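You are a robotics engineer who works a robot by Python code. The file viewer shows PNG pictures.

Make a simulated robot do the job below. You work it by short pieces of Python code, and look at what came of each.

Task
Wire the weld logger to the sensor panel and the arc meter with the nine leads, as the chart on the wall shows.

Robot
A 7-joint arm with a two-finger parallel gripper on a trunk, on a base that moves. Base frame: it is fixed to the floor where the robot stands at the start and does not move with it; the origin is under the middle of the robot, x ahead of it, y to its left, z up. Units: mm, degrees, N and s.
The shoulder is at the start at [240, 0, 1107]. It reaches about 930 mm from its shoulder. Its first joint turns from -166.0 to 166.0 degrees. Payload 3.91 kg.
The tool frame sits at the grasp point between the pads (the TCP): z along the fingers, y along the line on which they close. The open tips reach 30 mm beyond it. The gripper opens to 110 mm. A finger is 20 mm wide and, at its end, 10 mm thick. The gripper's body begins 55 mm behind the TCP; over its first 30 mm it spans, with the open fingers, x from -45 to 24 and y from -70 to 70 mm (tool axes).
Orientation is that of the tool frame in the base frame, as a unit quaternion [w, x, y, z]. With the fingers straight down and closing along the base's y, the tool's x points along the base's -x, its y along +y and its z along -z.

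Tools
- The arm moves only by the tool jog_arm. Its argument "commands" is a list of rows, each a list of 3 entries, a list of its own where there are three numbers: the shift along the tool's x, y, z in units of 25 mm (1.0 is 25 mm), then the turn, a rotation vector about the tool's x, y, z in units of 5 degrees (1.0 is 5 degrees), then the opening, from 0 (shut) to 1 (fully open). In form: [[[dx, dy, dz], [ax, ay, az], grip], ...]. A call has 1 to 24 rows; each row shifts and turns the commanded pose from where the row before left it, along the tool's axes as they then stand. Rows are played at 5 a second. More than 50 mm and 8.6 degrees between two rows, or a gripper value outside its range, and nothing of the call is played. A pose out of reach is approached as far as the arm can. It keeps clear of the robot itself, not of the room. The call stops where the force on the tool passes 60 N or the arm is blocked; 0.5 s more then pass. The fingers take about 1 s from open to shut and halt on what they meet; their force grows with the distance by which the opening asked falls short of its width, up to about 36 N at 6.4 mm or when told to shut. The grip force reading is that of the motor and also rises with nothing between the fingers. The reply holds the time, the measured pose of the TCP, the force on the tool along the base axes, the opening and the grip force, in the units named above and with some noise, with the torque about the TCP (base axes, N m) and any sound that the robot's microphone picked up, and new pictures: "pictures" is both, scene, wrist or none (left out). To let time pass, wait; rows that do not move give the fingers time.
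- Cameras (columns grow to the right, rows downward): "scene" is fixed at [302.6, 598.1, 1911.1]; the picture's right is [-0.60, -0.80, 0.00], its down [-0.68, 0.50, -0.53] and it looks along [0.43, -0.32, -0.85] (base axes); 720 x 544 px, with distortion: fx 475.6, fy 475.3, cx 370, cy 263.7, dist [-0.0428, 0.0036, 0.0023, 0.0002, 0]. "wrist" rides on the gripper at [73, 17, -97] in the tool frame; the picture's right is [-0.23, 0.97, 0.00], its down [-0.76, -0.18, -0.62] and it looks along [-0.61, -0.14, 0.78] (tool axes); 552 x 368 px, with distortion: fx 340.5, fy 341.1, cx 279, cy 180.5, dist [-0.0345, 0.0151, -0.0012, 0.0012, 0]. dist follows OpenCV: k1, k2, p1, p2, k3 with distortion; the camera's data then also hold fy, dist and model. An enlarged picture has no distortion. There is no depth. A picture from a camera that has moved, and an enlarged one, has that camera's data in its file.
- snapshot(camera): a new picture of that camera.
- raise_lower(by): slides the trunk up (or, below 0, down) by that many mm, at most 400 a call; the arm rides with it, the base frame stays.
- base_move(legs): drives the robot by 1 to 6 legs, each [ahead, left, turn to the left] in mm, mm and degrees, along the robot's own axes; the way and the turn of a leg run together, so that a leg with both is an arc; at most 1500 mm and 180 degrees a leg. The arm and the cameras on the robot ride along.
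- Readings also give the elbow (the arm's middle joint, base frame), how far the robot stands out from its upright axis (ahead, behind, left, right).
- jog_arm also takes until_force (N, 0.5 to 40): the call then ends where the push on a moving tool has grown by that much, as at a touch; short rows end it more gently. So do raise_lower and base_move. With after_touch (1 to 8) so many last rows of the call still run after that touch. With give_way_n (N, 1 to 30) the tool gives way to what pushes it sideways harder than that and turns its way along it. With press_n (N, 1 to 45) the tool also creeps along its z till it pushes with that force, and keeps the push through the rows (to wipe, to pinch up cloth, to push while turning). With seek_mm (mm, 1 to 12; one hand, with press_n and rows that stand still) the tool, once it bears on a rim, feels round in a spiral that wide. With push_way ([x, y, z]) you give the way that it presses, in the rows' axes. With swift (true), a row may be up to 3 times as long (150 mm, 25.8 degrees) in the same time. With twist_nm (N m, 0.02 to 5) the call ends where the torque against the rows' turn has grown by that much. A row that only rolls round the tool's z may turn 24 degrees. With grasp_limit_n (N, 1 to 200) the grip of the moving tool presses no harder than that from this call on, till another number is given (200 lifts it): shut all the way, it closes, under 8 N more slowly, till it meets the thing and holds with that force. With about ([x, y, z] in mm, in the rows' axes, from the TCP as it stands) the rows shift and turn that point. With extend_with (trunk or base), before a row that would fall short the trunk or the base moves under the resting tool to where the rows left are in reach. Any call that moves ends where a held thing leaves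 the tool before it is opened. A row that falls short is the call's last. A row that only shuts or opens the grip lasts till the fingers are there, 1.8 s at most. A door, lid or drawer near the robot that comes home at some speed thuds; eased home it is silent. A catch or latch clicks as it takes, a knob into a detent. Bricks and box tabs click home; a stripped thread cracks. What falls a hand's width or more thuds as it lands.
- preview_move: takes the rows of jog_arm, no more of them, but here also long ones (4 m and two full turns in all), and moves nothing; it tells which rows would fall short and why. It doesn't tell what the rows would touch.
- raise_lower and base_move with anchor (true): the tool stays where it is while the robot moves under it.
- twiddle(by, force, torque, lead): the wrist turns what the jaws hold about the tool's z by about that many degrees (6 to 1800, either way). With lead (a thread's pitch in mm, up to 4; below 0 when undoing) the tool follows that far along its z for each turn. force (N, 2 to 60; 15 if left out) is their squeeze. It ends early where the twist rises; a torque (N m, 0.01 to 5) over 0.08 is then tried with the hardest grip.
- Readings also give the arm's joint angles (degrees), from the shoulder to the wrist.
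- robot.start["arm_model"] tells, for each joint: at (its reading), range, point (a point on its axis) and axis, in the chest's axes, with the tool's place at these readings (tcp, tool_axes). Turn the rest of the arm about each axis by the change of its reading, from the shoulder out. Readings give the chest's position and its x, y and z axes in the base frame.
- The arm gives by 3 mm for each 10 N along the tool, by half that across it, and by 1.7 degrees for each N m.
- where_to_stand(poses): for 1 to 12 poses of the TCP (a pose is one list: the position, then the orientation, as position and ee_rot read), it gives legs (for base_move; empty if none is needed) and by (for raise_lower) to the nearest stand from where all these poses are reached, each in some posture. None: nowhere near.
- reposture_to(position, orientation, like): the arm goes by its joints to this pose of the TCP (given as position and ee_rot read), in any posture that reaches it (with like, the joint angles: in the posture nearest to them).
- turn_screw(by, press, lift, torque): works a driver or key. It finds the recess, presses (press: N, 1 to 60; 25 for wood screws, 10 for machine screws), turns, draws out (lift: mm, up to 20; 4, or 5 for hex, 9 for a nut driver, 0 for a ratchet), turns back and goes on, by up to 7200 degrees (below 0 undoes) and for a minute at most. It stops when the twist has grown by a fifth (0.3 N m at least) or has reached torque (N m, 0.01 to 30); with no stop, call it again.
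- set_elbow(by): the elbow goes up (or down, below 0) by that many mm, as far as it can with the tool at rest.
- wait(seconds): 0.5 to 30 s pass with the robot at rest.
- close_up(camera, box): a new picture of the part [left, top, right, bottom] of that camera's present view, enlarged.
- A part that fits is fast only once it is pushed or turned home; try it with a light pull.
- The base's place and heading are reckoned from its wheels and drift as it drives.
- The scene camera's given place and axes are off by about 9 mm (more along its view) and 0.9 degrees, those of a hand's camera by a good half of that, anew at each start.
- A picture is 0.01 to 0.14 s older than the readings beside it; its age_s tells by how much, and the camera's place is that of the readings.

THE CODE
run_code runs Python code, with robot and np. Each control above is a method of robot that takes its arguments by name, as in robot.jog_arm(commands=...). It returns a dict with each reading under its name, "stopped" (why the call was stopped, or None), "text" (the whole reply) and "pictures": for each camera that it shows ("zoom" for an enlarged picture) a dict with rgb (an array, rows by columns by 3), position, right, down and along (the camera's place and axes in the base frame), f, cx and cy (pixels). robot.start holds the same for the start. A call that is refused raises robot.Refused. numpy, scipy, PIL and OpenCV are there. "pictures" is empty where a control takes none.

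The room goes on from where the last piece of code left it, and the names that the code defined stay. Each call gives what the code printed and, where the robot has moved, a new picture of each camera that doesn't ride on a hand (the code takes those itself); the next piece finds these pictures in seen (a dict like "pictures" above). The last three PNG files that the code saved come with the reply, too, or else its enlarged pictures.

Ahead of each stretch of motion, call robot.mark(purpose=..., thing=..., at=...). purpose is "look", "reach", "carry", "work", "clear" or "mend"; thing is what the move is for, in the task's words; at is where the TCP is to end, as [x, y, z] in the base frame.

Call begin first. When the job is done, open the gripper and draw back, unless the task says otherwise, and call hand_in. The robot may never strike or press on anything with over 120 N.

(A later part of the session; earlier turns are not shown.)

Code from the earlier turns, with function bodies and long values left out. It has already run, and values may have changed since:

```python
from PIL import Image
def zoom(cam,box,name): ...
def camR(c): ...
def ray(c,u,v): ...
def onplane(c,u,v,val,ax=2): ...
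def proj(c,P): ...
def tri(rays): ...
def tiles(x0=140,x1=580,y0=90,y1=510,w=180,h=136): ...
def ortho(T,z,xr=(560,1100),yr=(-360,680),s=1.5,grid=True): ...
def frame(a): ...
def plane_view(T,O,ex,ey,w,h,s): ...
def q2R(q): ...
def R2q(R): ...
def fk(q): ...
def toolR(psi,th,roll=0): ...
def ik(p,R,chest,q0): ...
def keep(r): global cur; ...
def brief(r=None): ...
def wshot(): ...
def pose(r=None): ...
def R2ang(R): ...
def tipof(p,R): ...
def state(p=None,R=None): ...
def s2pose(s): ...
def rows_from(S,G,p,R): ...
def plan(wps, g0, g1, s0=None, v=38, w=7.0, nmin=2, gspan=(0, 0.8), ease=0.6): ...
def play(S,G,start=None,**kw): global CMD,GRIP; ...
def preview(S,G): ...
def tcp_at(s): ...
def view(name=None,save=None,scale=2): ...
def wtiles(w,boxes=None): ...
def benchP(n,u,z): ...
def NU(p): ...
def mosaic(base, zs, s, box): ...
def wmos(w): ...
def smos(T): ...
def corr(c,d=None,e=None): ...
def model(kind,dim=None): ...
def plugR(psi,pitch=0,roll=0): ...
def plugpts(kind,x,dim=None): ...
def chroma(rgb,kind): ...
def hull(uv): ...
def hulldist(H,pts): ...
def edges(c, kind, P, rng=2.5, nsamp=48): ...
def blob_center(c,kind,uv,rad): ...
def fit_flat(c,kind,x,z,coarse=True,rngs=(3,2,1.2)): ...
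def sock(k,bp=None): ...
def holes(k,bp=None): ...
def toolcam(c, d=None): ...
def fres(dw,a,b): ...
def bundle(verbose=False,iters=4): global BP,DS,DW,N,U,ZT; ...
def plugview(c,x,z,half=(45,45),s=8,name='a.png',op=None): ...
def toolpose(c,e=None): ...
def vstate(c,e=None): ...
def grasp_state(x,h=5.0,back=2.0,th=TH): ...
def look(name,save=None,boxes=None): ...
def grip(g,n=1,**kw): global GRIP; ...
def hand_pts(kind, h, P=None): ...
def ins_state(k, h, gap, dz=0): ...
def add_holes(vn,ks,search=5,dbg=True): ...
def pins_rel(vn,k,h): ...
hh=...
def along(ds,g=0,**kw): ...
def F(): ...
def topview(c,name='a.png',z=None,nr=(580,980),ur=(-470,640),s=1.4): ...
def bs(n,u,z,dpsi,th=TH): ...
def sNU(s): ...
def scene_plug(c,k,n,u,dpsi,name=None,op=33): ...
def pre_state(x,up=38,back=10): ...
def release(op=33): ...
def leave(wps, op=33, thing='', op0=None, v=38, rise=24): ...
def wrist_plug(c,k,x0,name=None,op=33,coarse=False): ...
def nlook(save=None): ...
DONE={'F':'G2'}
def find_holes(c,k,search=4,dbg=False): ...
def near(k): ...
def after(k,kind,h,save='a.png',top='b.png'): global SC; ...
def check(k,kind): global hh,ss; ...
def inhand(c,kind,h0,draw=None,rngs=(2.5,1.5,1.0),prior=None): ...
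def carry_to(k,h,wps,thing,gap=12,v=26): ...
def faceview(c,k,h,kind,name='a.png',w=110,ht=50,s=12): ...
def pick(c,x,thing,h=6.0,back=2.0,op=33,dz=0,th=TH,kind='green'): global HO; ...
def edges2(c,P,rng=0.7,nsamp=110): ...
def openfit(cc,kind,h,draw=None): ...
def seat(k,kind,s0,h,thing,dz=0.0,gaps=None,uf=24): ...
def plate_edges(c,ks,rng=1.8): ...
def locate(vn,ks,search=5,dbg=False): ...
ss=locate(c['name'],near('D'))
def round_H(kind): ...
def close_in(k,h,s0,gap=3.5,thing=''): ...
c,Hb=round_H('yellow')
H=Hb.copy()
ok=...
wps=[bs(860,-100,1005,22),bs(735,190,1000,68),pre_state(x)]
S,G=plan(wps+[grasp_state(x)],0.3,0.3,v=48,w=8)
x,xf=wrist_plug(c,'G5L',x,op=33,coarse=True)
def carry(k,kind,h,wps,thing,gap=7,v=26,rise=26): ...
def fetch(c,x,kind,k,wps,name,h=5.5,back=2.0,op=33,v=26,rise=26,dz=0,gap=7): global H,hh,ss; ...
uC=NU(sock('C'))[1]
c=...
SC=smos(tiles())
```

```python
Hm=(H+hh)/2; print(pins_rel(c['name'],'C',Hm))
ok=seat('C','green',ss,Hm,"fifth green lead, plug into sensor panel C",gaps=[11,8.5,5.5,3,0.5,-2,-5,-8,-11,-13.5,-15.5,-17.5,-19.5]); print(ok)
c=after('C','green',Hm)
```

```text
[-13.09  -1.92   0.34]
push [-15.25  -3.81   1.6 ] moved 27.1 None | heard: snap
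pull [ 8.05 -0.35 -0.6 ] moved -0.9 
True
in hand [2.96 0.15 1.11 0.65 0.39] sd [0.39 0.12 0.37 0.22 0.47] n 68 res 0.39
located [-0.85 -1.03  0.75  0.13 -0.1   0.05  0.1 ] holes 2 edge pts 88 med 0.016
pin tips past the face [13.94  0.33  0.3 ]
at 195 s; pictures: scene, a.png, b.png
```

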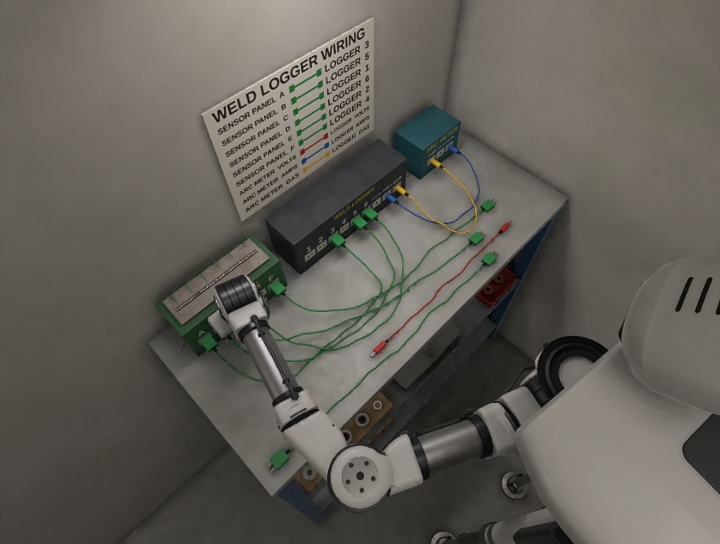

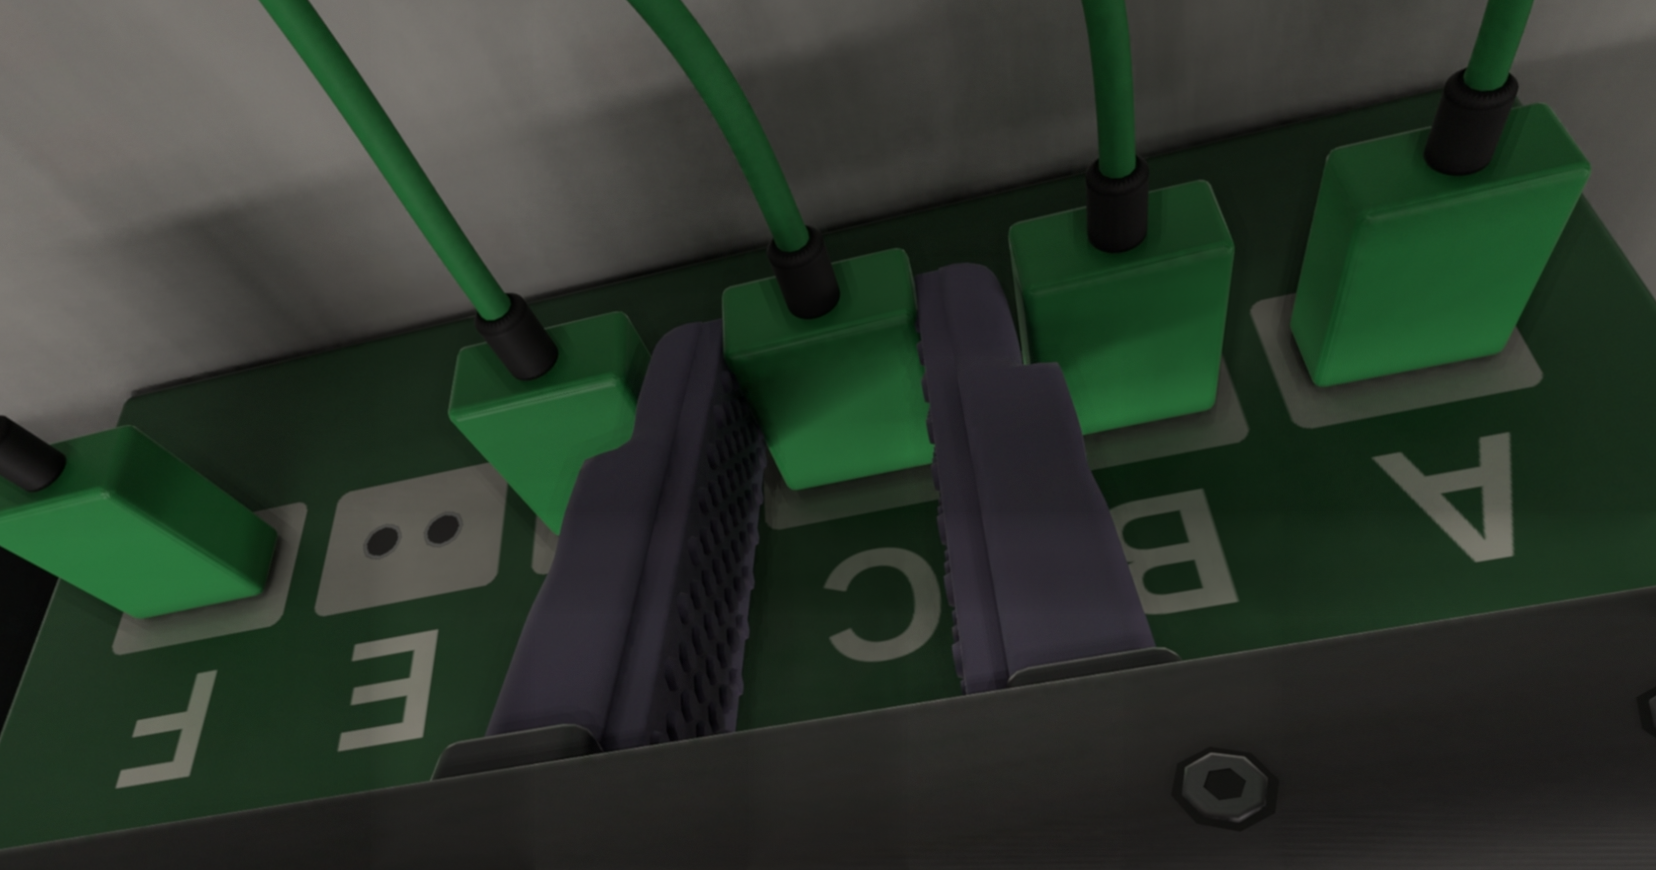

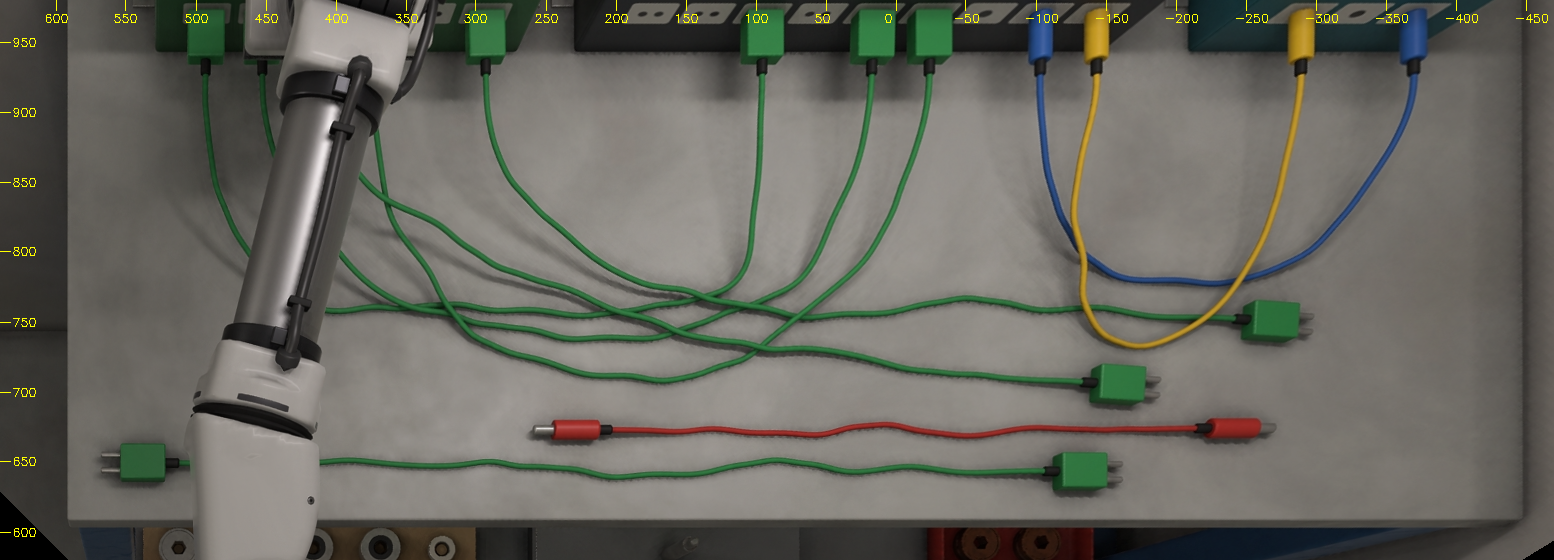

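```python
DONE['C']='G5'
x=scene_plug(SC,'RL',673,230,90)
wps=[bs(775,305,992,52),pre_state(x)]
S,G=plan(wps+[grasp_state(x)],0.3,0.3,v=42); pv=preview(S,G); print(len(S),pv)
if 'every row is in reach' in pv:
    leave(wps,op0=28.2,op=25,thing='red lead, plug for logger VOLTS',v=40); brief()
    c=nlook('a.png'); xs=x.copy(); x,xf=wrist_plug(c,'RL',x,name='b.png',op=25,coarse=True); print(sNU(vstate(c)),sNU(CMD))
```

```text
RL n,u [672.63 230.04] heading 90.2 44 0.31
16 every row is in reach
[[924.0, 418.0, 958.0, -0.0], [922.0, 418.0, 974.0, -0.0], [902.0, 407.0, 983.0, 5.0], [881.0, 393.0, 986.0, 12.0], [863.0, 378.0, 988.0, 19.0], [844.0, 363.0, 990.0, 26.0], [827.0, 348.0, 991.0, 32.0], [809.0, 333.0, 992.0, 39.0], [791.0, 318.0, 992.0, 46.0], [772.0, 303.0, 992.0, 53.0], [753.0, 287.0, 989.0, 60.0], [735.0, 272.0, 983.0, 67.0], [716.0, 256.0, 973.0, 74.0], [698.0, 240.0, 962.0, 81.0], [680.0, 224.0, 949.0, 87.0], [673.0, 218.0, 944.0, 90.0]]
{'t': 200.3, 'stopped': None, 'position': [625.7, 319.4, 969.3], 'contact_force': [-0.7, 0.3, 0.5], 'torque': [0.04, -0.01, -0.02], 'opening': 24.9, 'grasp_force': 0.2, 'joint angles': [-78.5, 108.9, 86.6, 135.9, -97.5, -97.4, -156.3], 'elbow': [412.4, 528.8, 1221.4]}
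RL flat [670.8  228.53] 90.1 43 0.14 | free [671.17 230.67   4.05] 90.71886598900043 [4.39]
[668.41 218.53 941.68  90.    20.29   0.04] [672.68 218.04 943.79  90.23  20.     0.  ]
at 200 s; pictures: scene, a.png, b.png
```

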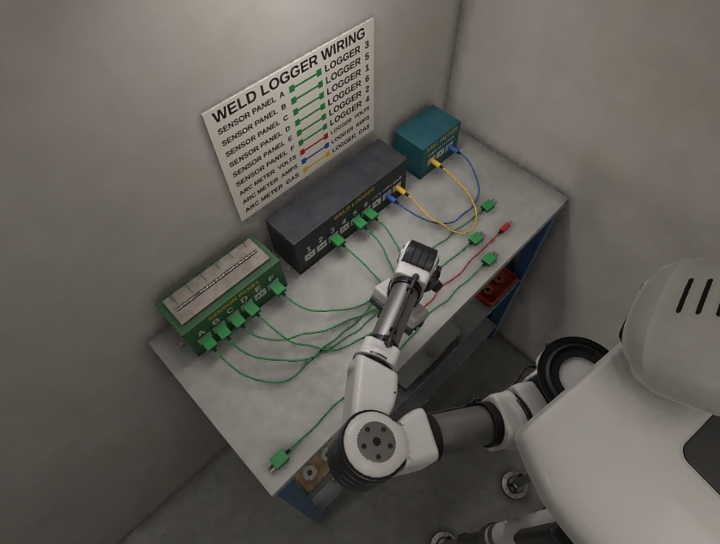

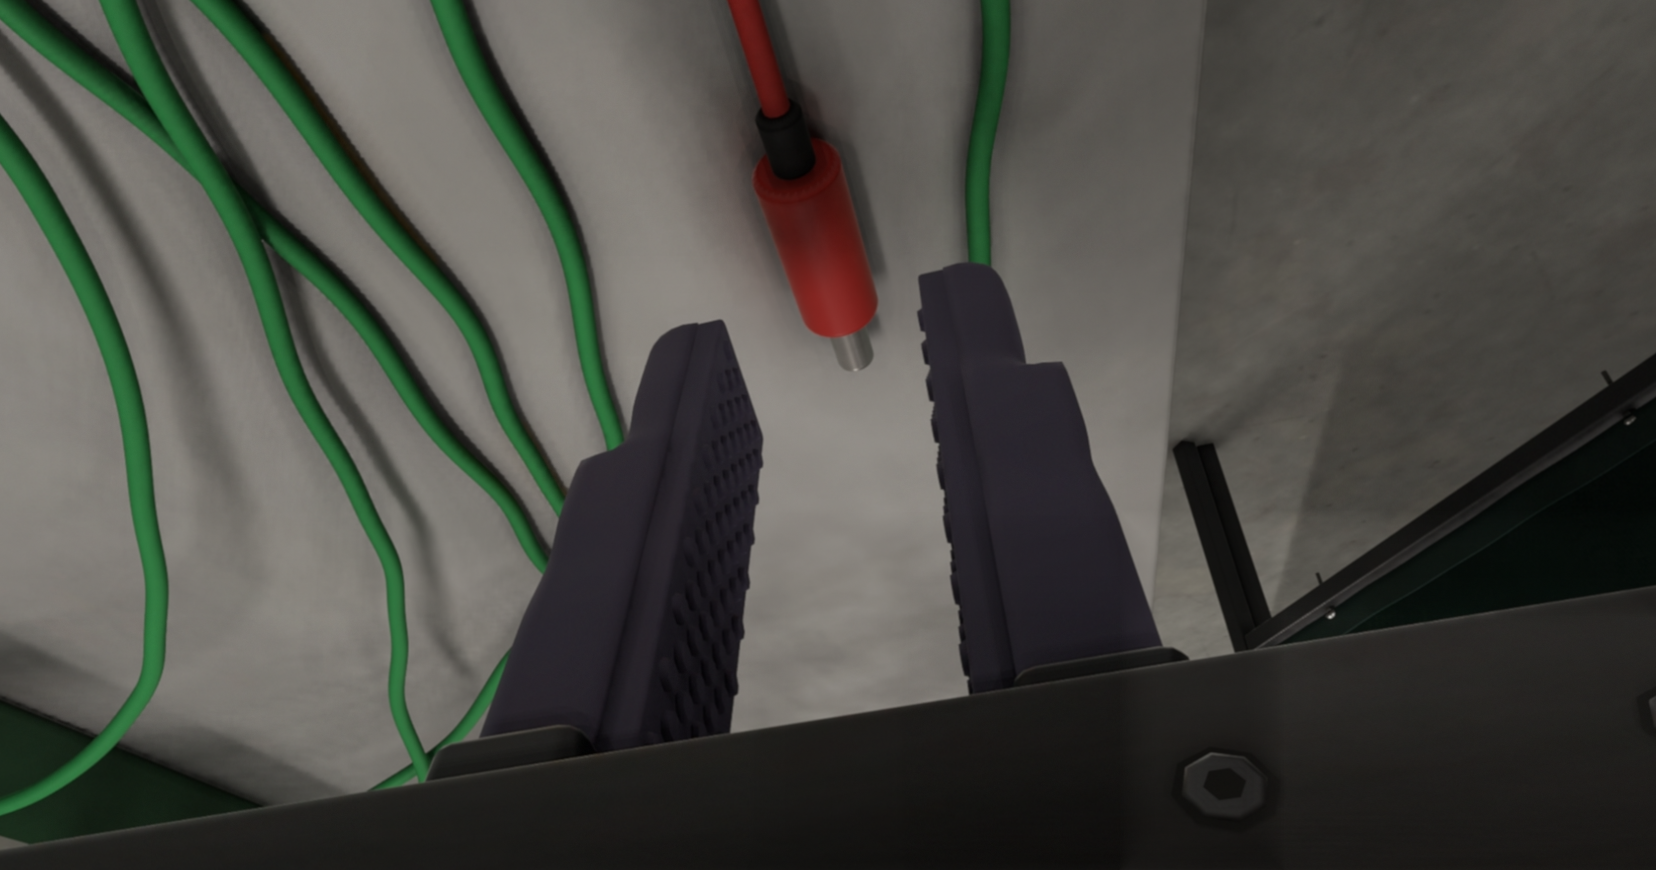

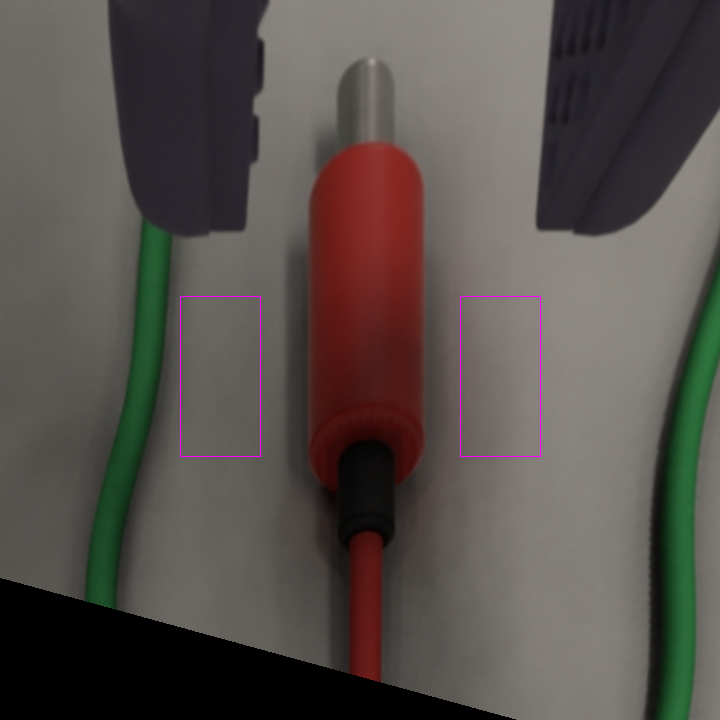

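```python
f_,l_=frame(x[2]); x[:2]+=1.0*f_[:2]
ok=pick(c,x,'red lead, plug for logger VOLTS',h=5.0,dz=-0.4,op=25,kind='red')
c,Hb=round_H('red'); H=Hb.copy(); print(Hb); cgrip=c
uLV=NU(sock('LV'))[1]
carry('LV','red',Hb,[bs(730,165,985,68),bs(820,30,1005,30),bs(868,uLV+4,980,3)],'red lead, plug to logger VOLTS',v=32,rise=30,gap=9)
c=check('LV','red'); print(pins_rel(c['name'],'LV',Hb)); inhand(c,'red',Hb,prior=(3,0.5,3,0.4,0.05))
SC=smos(tiles()); topview(SC,'b.png');
```

```text
down [-0.12 -0.08  0.1 ] None
open [ 2.04  0.32  1.74 -0.33  0.  ] 99 0.96 [673.19 229.51 905.72  90.48  19.99  -0.41]
opening 11.8 [-0.23 -0.77  0.6 ]
in hand [0.39 0.48 3.31 0.59 0.  ] sd [0.29 0.09 0.3  0.25 0.05] n 34 res 0.32
[1.62 0.35 2.13 0.   0.  ]
[[672.0, 230.0, 918.0, 90.0], [675.0, 227.0, 947.0, 89.0], [692.0, 209.0, 965.0, 83.0], [709.0, 190.0, 976.0, 76.0], [726.0, 170.0, 983.0, 70.0], [743.0, 148.0, 989.0, 63.0], [759.0, 124.0, 995.0, 56.0], [776.0, 98.0, 999.0, 50.0], [791.0, 73.0, 1002.0, 43.0], [807.0, 49.0, 1004.0, 36.0], [821.0, 29.0, 1005.0, 30.0], [831.0, 12.0, 1003.0, 23.0], [840.0, -5.0, 999.0, 16.0], [850.0, -20.0, 993.0, 10.0], [867.0, -32.0, 981.0, 3.0], [888.0, -35.0, 959.0, 0.0], [895.0, -36.0, 949.0, 0.0], [900.0, -36.0, 948.0, 0.0], [903.0, -36.0, 948.0, 0.0]]
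{'t': 206.7, 'stopped': None, 'position': [886.6, 112.2, 975.2], 'contact_force': [0.3, 0.1, -0.3], 'torque': [0.01, -0.02, -0.02], 'opening': 11.8, 'grasp_force': 36.0, 'joint angles': [-39.1, 101.4, 90.1, 98.9, -82.6, -81.0, -71.0], 'elbow': [605.0, 393.5, 1173.5]}
in hand [1.37 0.33 2.34 0.8  1.39] sd [0.72 0.13 0.67 0.35 1.02] n 33 res 0.19
located [ 1.38  0.02 -0.18  0.06 -0.14 -0.04  0.06] holes 1 edge pts 83 med 0.01
pins [-8.99 -1.66  0.52] [903.58 -38.03 948.02  -0.09  20.04  -0.2 ]
[-8.73 -2.06 -0.42]
in hand [0.21 0.55 3.42 0.6  0.  ] sd [0.29 0.09 0.29 0.25 0.05] n 34 res 0.29
at 207 s; pictures: scene, a.png, b.png
```

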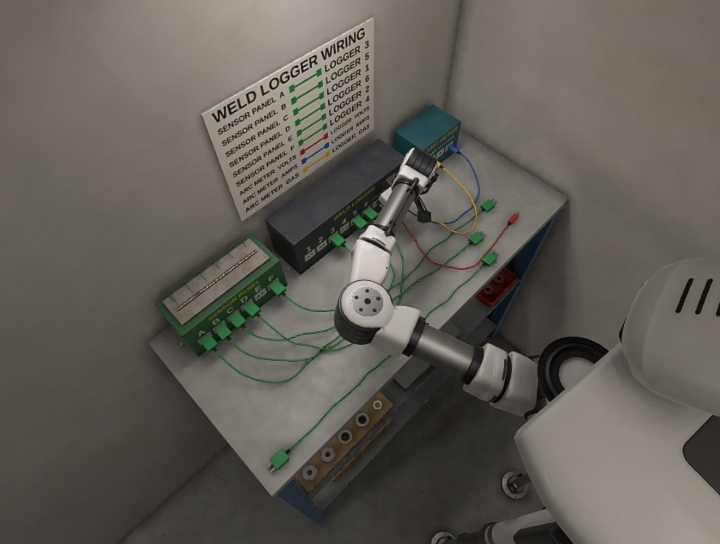

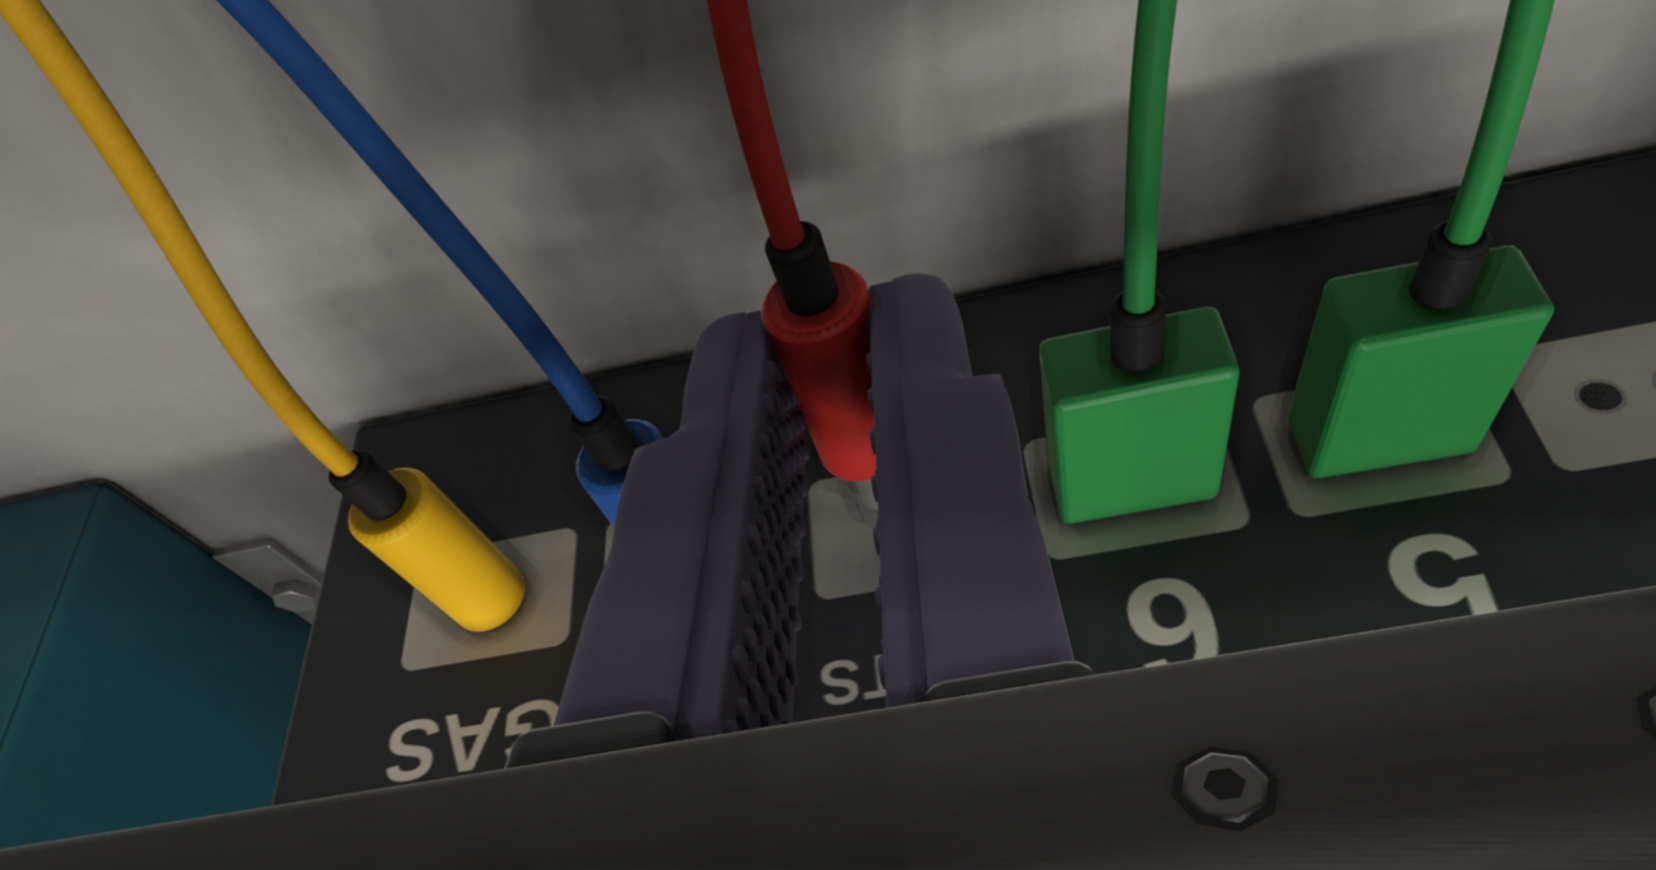

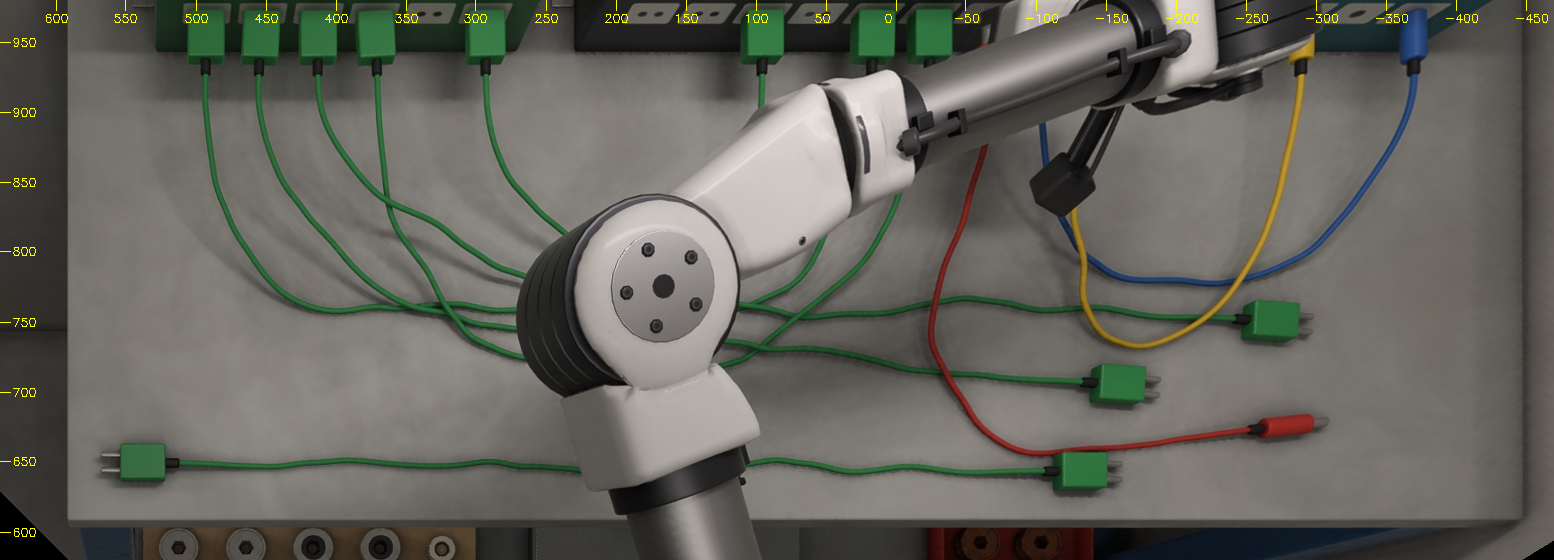

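```python
ok=seat('LV','red',ss,Hb,'red lead, plug into logger VOLTS',dz=0.1,gaps=[7,5,3,1,-1,-3,-5,-8,-11,-13.5,-15.5,-17.5,-19.5]); print(ok); c=after('LV','red',Hb)
```

```text
push [-14.4    1.22  -1.7 ] moved 23.9 None | heard: snap
pull [ 4.44 -0.75 -1.2 ] moved -0.9 
True
in hand [1.09 0.35 2.49 0.86 1.41] sd [0.74 0.13 0.69 0.39 1.07] n 33 res 0.33
located [ 0.74 -0.15  0.23  0.08 -0.14 -0.12  0.07] holes 0 edge pts 73 med 0.024
pin tips past the face [13.39  0.51  1.33]
at 210 s; pictures: scene, a.png, b.png
```

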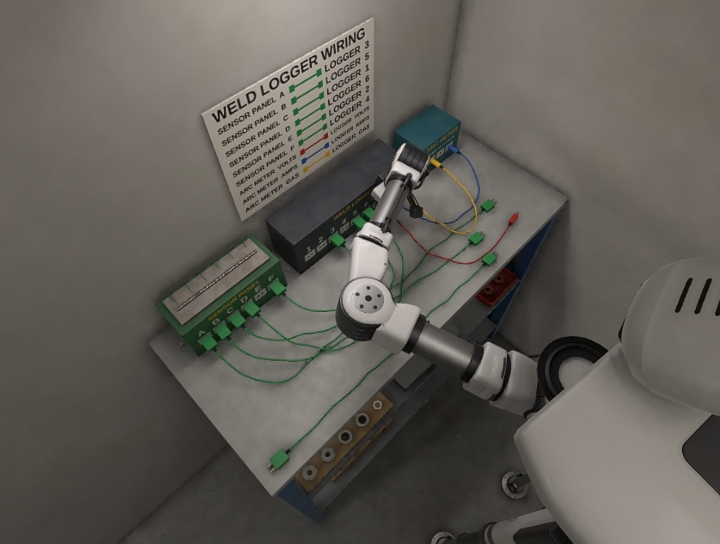

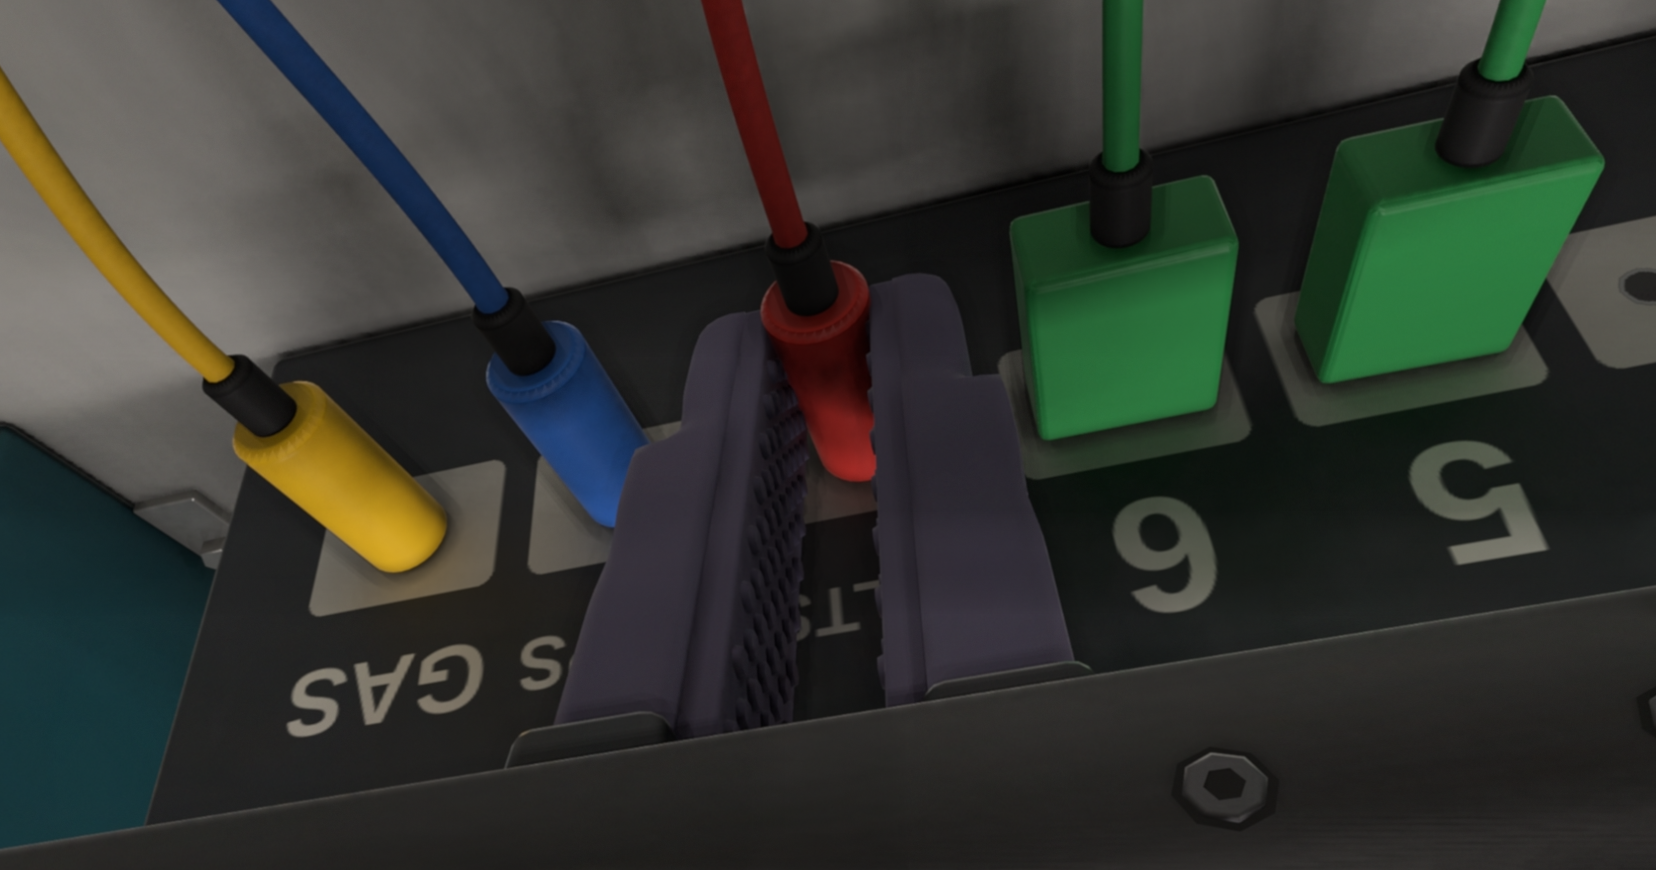

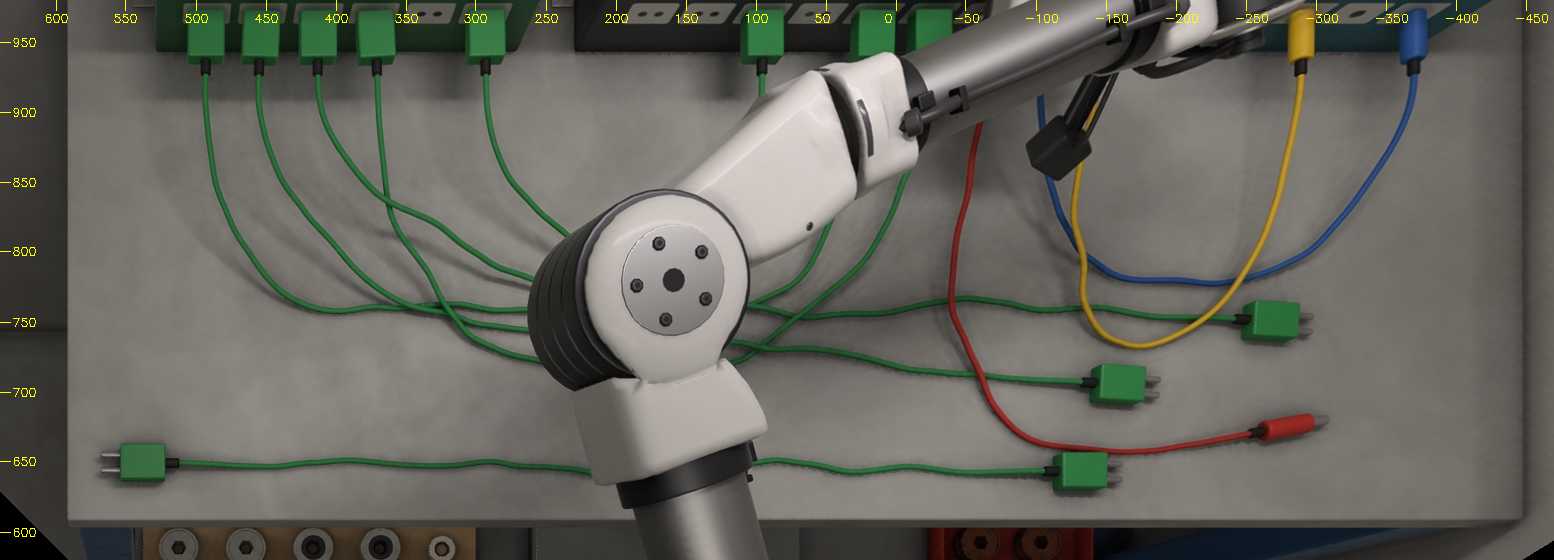

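```python
DONE['LV']='R'
import inspect
x=scene_plug(SC,'RR',677,-275,-82,name='a.png'); print(x)
print(sNU(state()) if True else '')
for k in ['MG','MV','MA','LV','4','1','2','E']: print(k, sock(k))
```

```text
RR n,u [ 674.67 -275.78] heading -79.5 44 0.27
[ 711.27 -159.16  -69.92]
[926.21 -36.46 948.73  -0.28  20.12   0.09]
MG [972.68 -90.27 950.59]
MV [ 979.03 -127.68  950.59]
MA [ 985.37 -165.1   950.59]
LV [936.61 122.58 950.59]
4 [917.59 234.82 950.59]
1 [898.56 347.07 950.59]
2 [904.9  309.66 950.59]
E [873.36 495.75 950.59]
at 210 s; pictures: a.png
```

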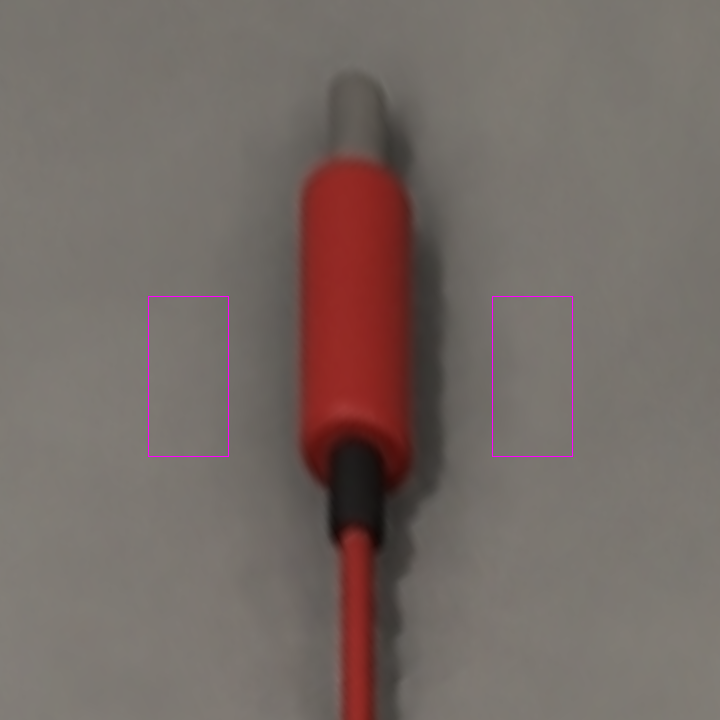

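```python
p=pre_state(x); print(sNU(p))
r=leave([bs(885,-62,992,-10),bs(770,-185,992,-52),p],op0=20.5,op=25,thing='red lead, second plug',v=40)
c=nlook('a.png')
x,xf=wrist_plug(c,'RR',x,name='b.png',op=25,coarse=True); print(x,xf)
```

```text
[ 672.49 -263.98  943.79  -79.54   20.      0.  ]
[[925.0, -36.0, 957.0, -0.0], [923.0, -36.0, 973.0, -0.0], [904.0, -48.0, 987.0, -5.0], [881.0, -65.0, 992.0, -11.0], [861.0, -84.0, 992.0, -18.0], [843.0, -103.0, 992.0, -24.0], [826.0, -123.0, 992.0, -31.0], [810.0, -142.0, 992.0, -37.0], [793.0, -162.0, 992.0, -44.0], [774.0, -181.0, 992.0, -51.0], [753.0, -200.0, 989.0, -57.0], [731.0, -219.0, 980.0, -64.0], [707.0, -238.0, 966.0, -70.0], [683.0, -256.0, 950.0, -77.0], [672.0, -264.0, 944.0, -80.0]]
RR flat [ 673.98 -272.52] -79.6 43 0.13 | free [ 674.08 -274.6     4.07] -79.2264838017783 [3.43]
[ 710.05 -156.06  -70.  ] [ 710.49 -158.1   904.86  -69.61    3.43]
at 215 s; pictures: scene, a.png, b.png
```

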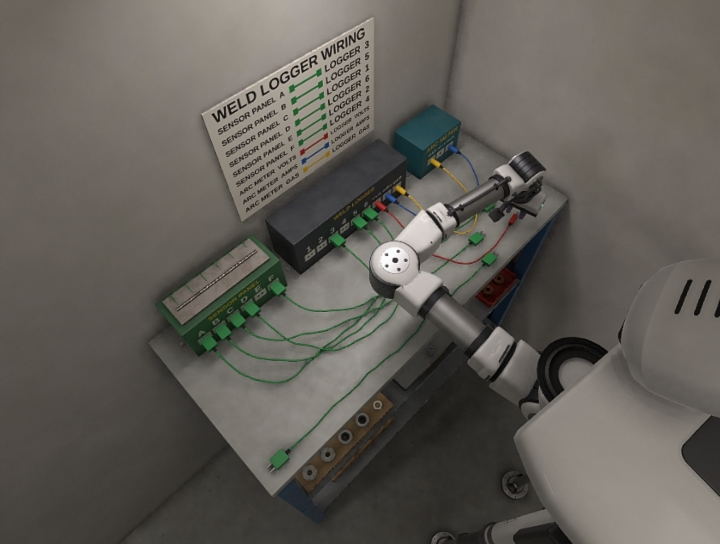

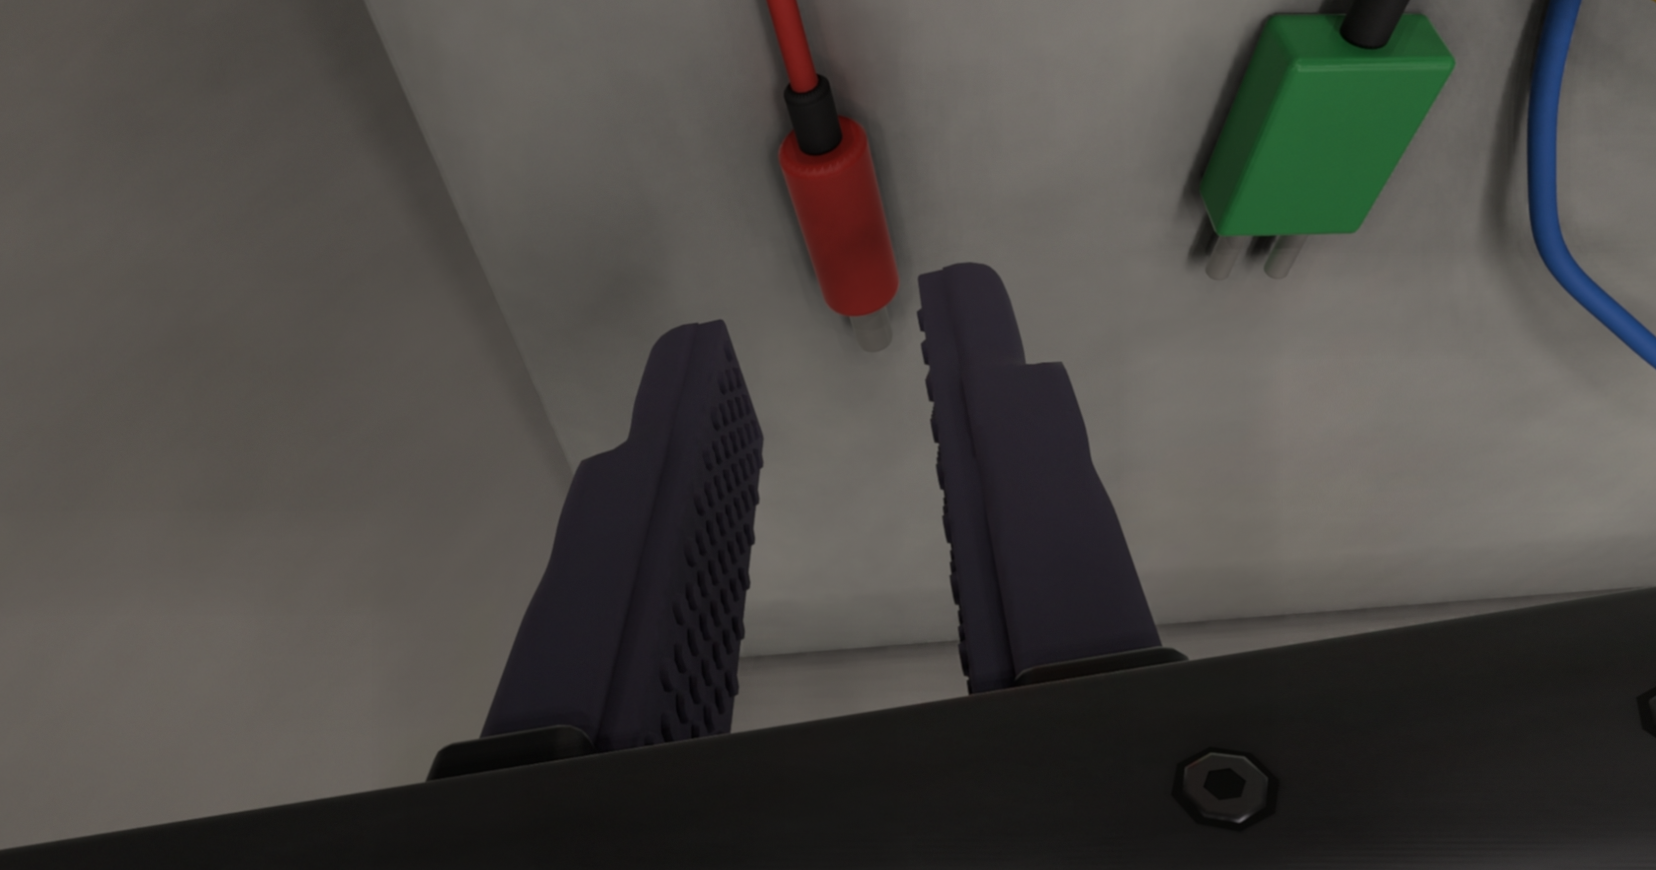

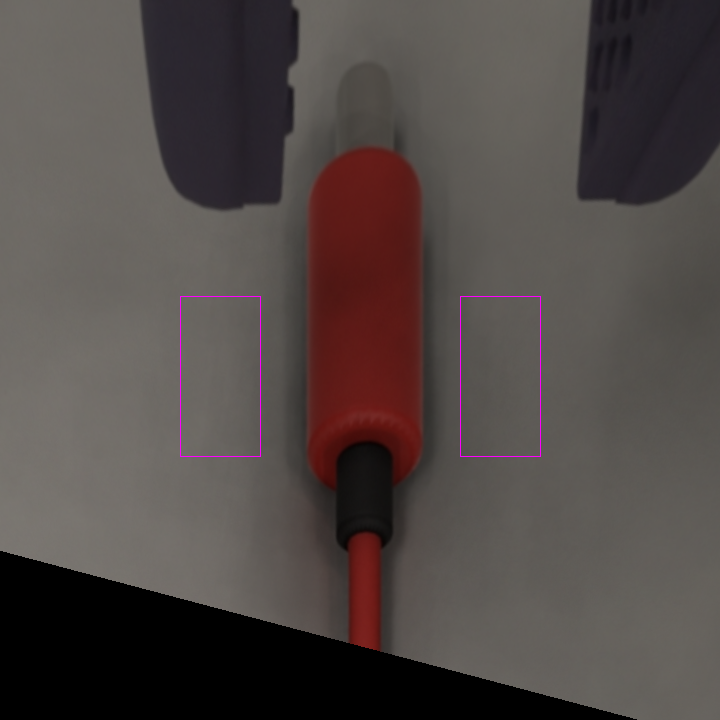

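```python
pick(c,x,'red lead, second plug',h=5.0,op=25,kind='red')
c,Hb=round_H('red'); H=Hb.copy(); print(Hb)
```

```text
down [-0.17 -0.38 -0.6 ] None
open [ 2.71  0.03  1.26 -0.17  0.  ] 99 0.51 [ 673.12 -271.89  905.96  -79.23   20.26   -0.1 ]
opening 12.1 [-0.74 -0.18 -0.9 ]
in hand [2.14 0.42 1.85 0.42 0.  ] sd [0.3  0.09 0.3  0.24 0.05] n 33 res 0.23
[2.82 0.35 1.16 0.   0.  ]
at 218 s; pictures: scene, 1605_zoom.png, 1606_zoom.png, 1607_zoom.png
```

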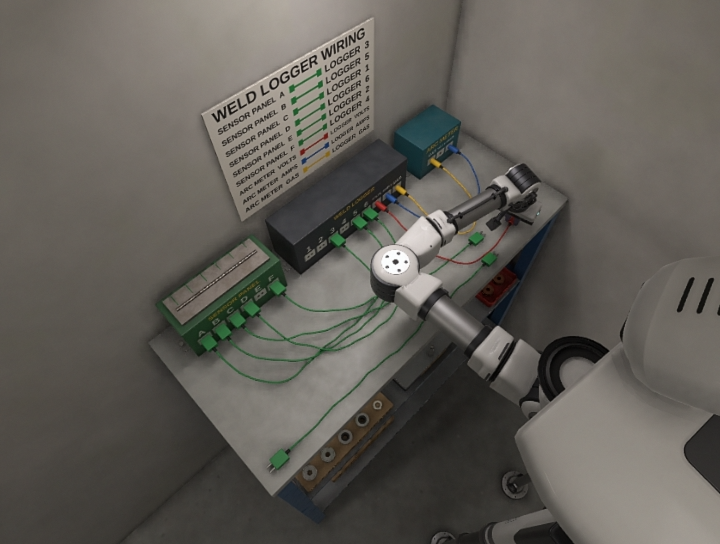

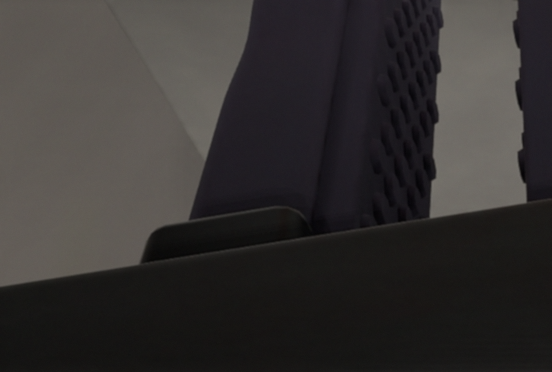

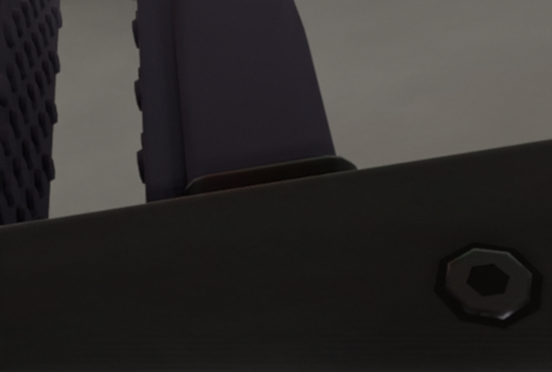

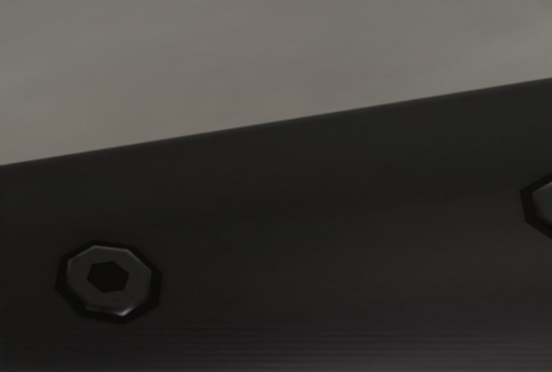

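```python
print(NU(sock('MV')))
r=carry('MV','red',Hb,[bs(735,-283,972,-52),bs(835,-291,988,-10),bs(872,-290,972,0)],'red lead, plug into arc meter VOLTS',v=32,rise=30,gap=9)
print(r)
c=check('MV','red'); print(pins_rel(c['name'],'MV',Hb))
```

```text
[ 943.92 -289.49  950.59]
[[673.0, -270.0, 919.0, -79.0], [678.0, -271.0, 948.0, -77.0], [694.0, -274.0, 959.0, -70.0], [709.0, -278.0, 965.0, -63.0], [725.0, -281.0, 969.0, -56.0], [741.0, -284.0, 973.0, -50.0], [756.0, -286.0, 977.0, -43.0], [771.0, -288.0, 981.0, -36.0], [786.0, -289.0, 984.0, -29.0], [802.0, -290.0, 986.0, -22.0], [820.0, -290.0, 988.0, -15.0], [840.0, -291.0, 987.0, -8.0], [861.0, -290.0, 978.0, -1.0], [886.0, -290.0, 960.0, 0.0], [894.0, -290.0, 950.0, 0.0], [899.0, -290.0, 949.0, 0.0], [902.0, -290.0, 949.0, 0.0]]
{'t': 221.4, 'stopped': None, 'position': [928.7, -138.0, 977.6], 'contact_force': [-0.4, -1.0, 0.4], 'torque': [0.03, -0.01, 0.01], 'opening': 12.1, 'grasp_force': 36.0, 'joint angles': [1.6, 99.1, 94.0, 61.5, -80.7, -85.0, -72.7], 'elbow': [664.6, 152.3, 1156.2]}
None
in hand [2.5  0.33 1.51 0.14 0.8 ] sd [0.7  0.12 0.65 0.24 0.91] n 34 res 0.21
located [ 0.78  0.36  1.11  0.14 -0.11 -0.    0.08] holes 0 edge pts 40 med 0.011
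pins [-8.15 -2.39  0.65] [ 903.28 -291.99  949.2    -0.49   20.19    0.37]
[-7.82 -2.44 -0.13]
at 221 s; pictures: scene, a.png
```

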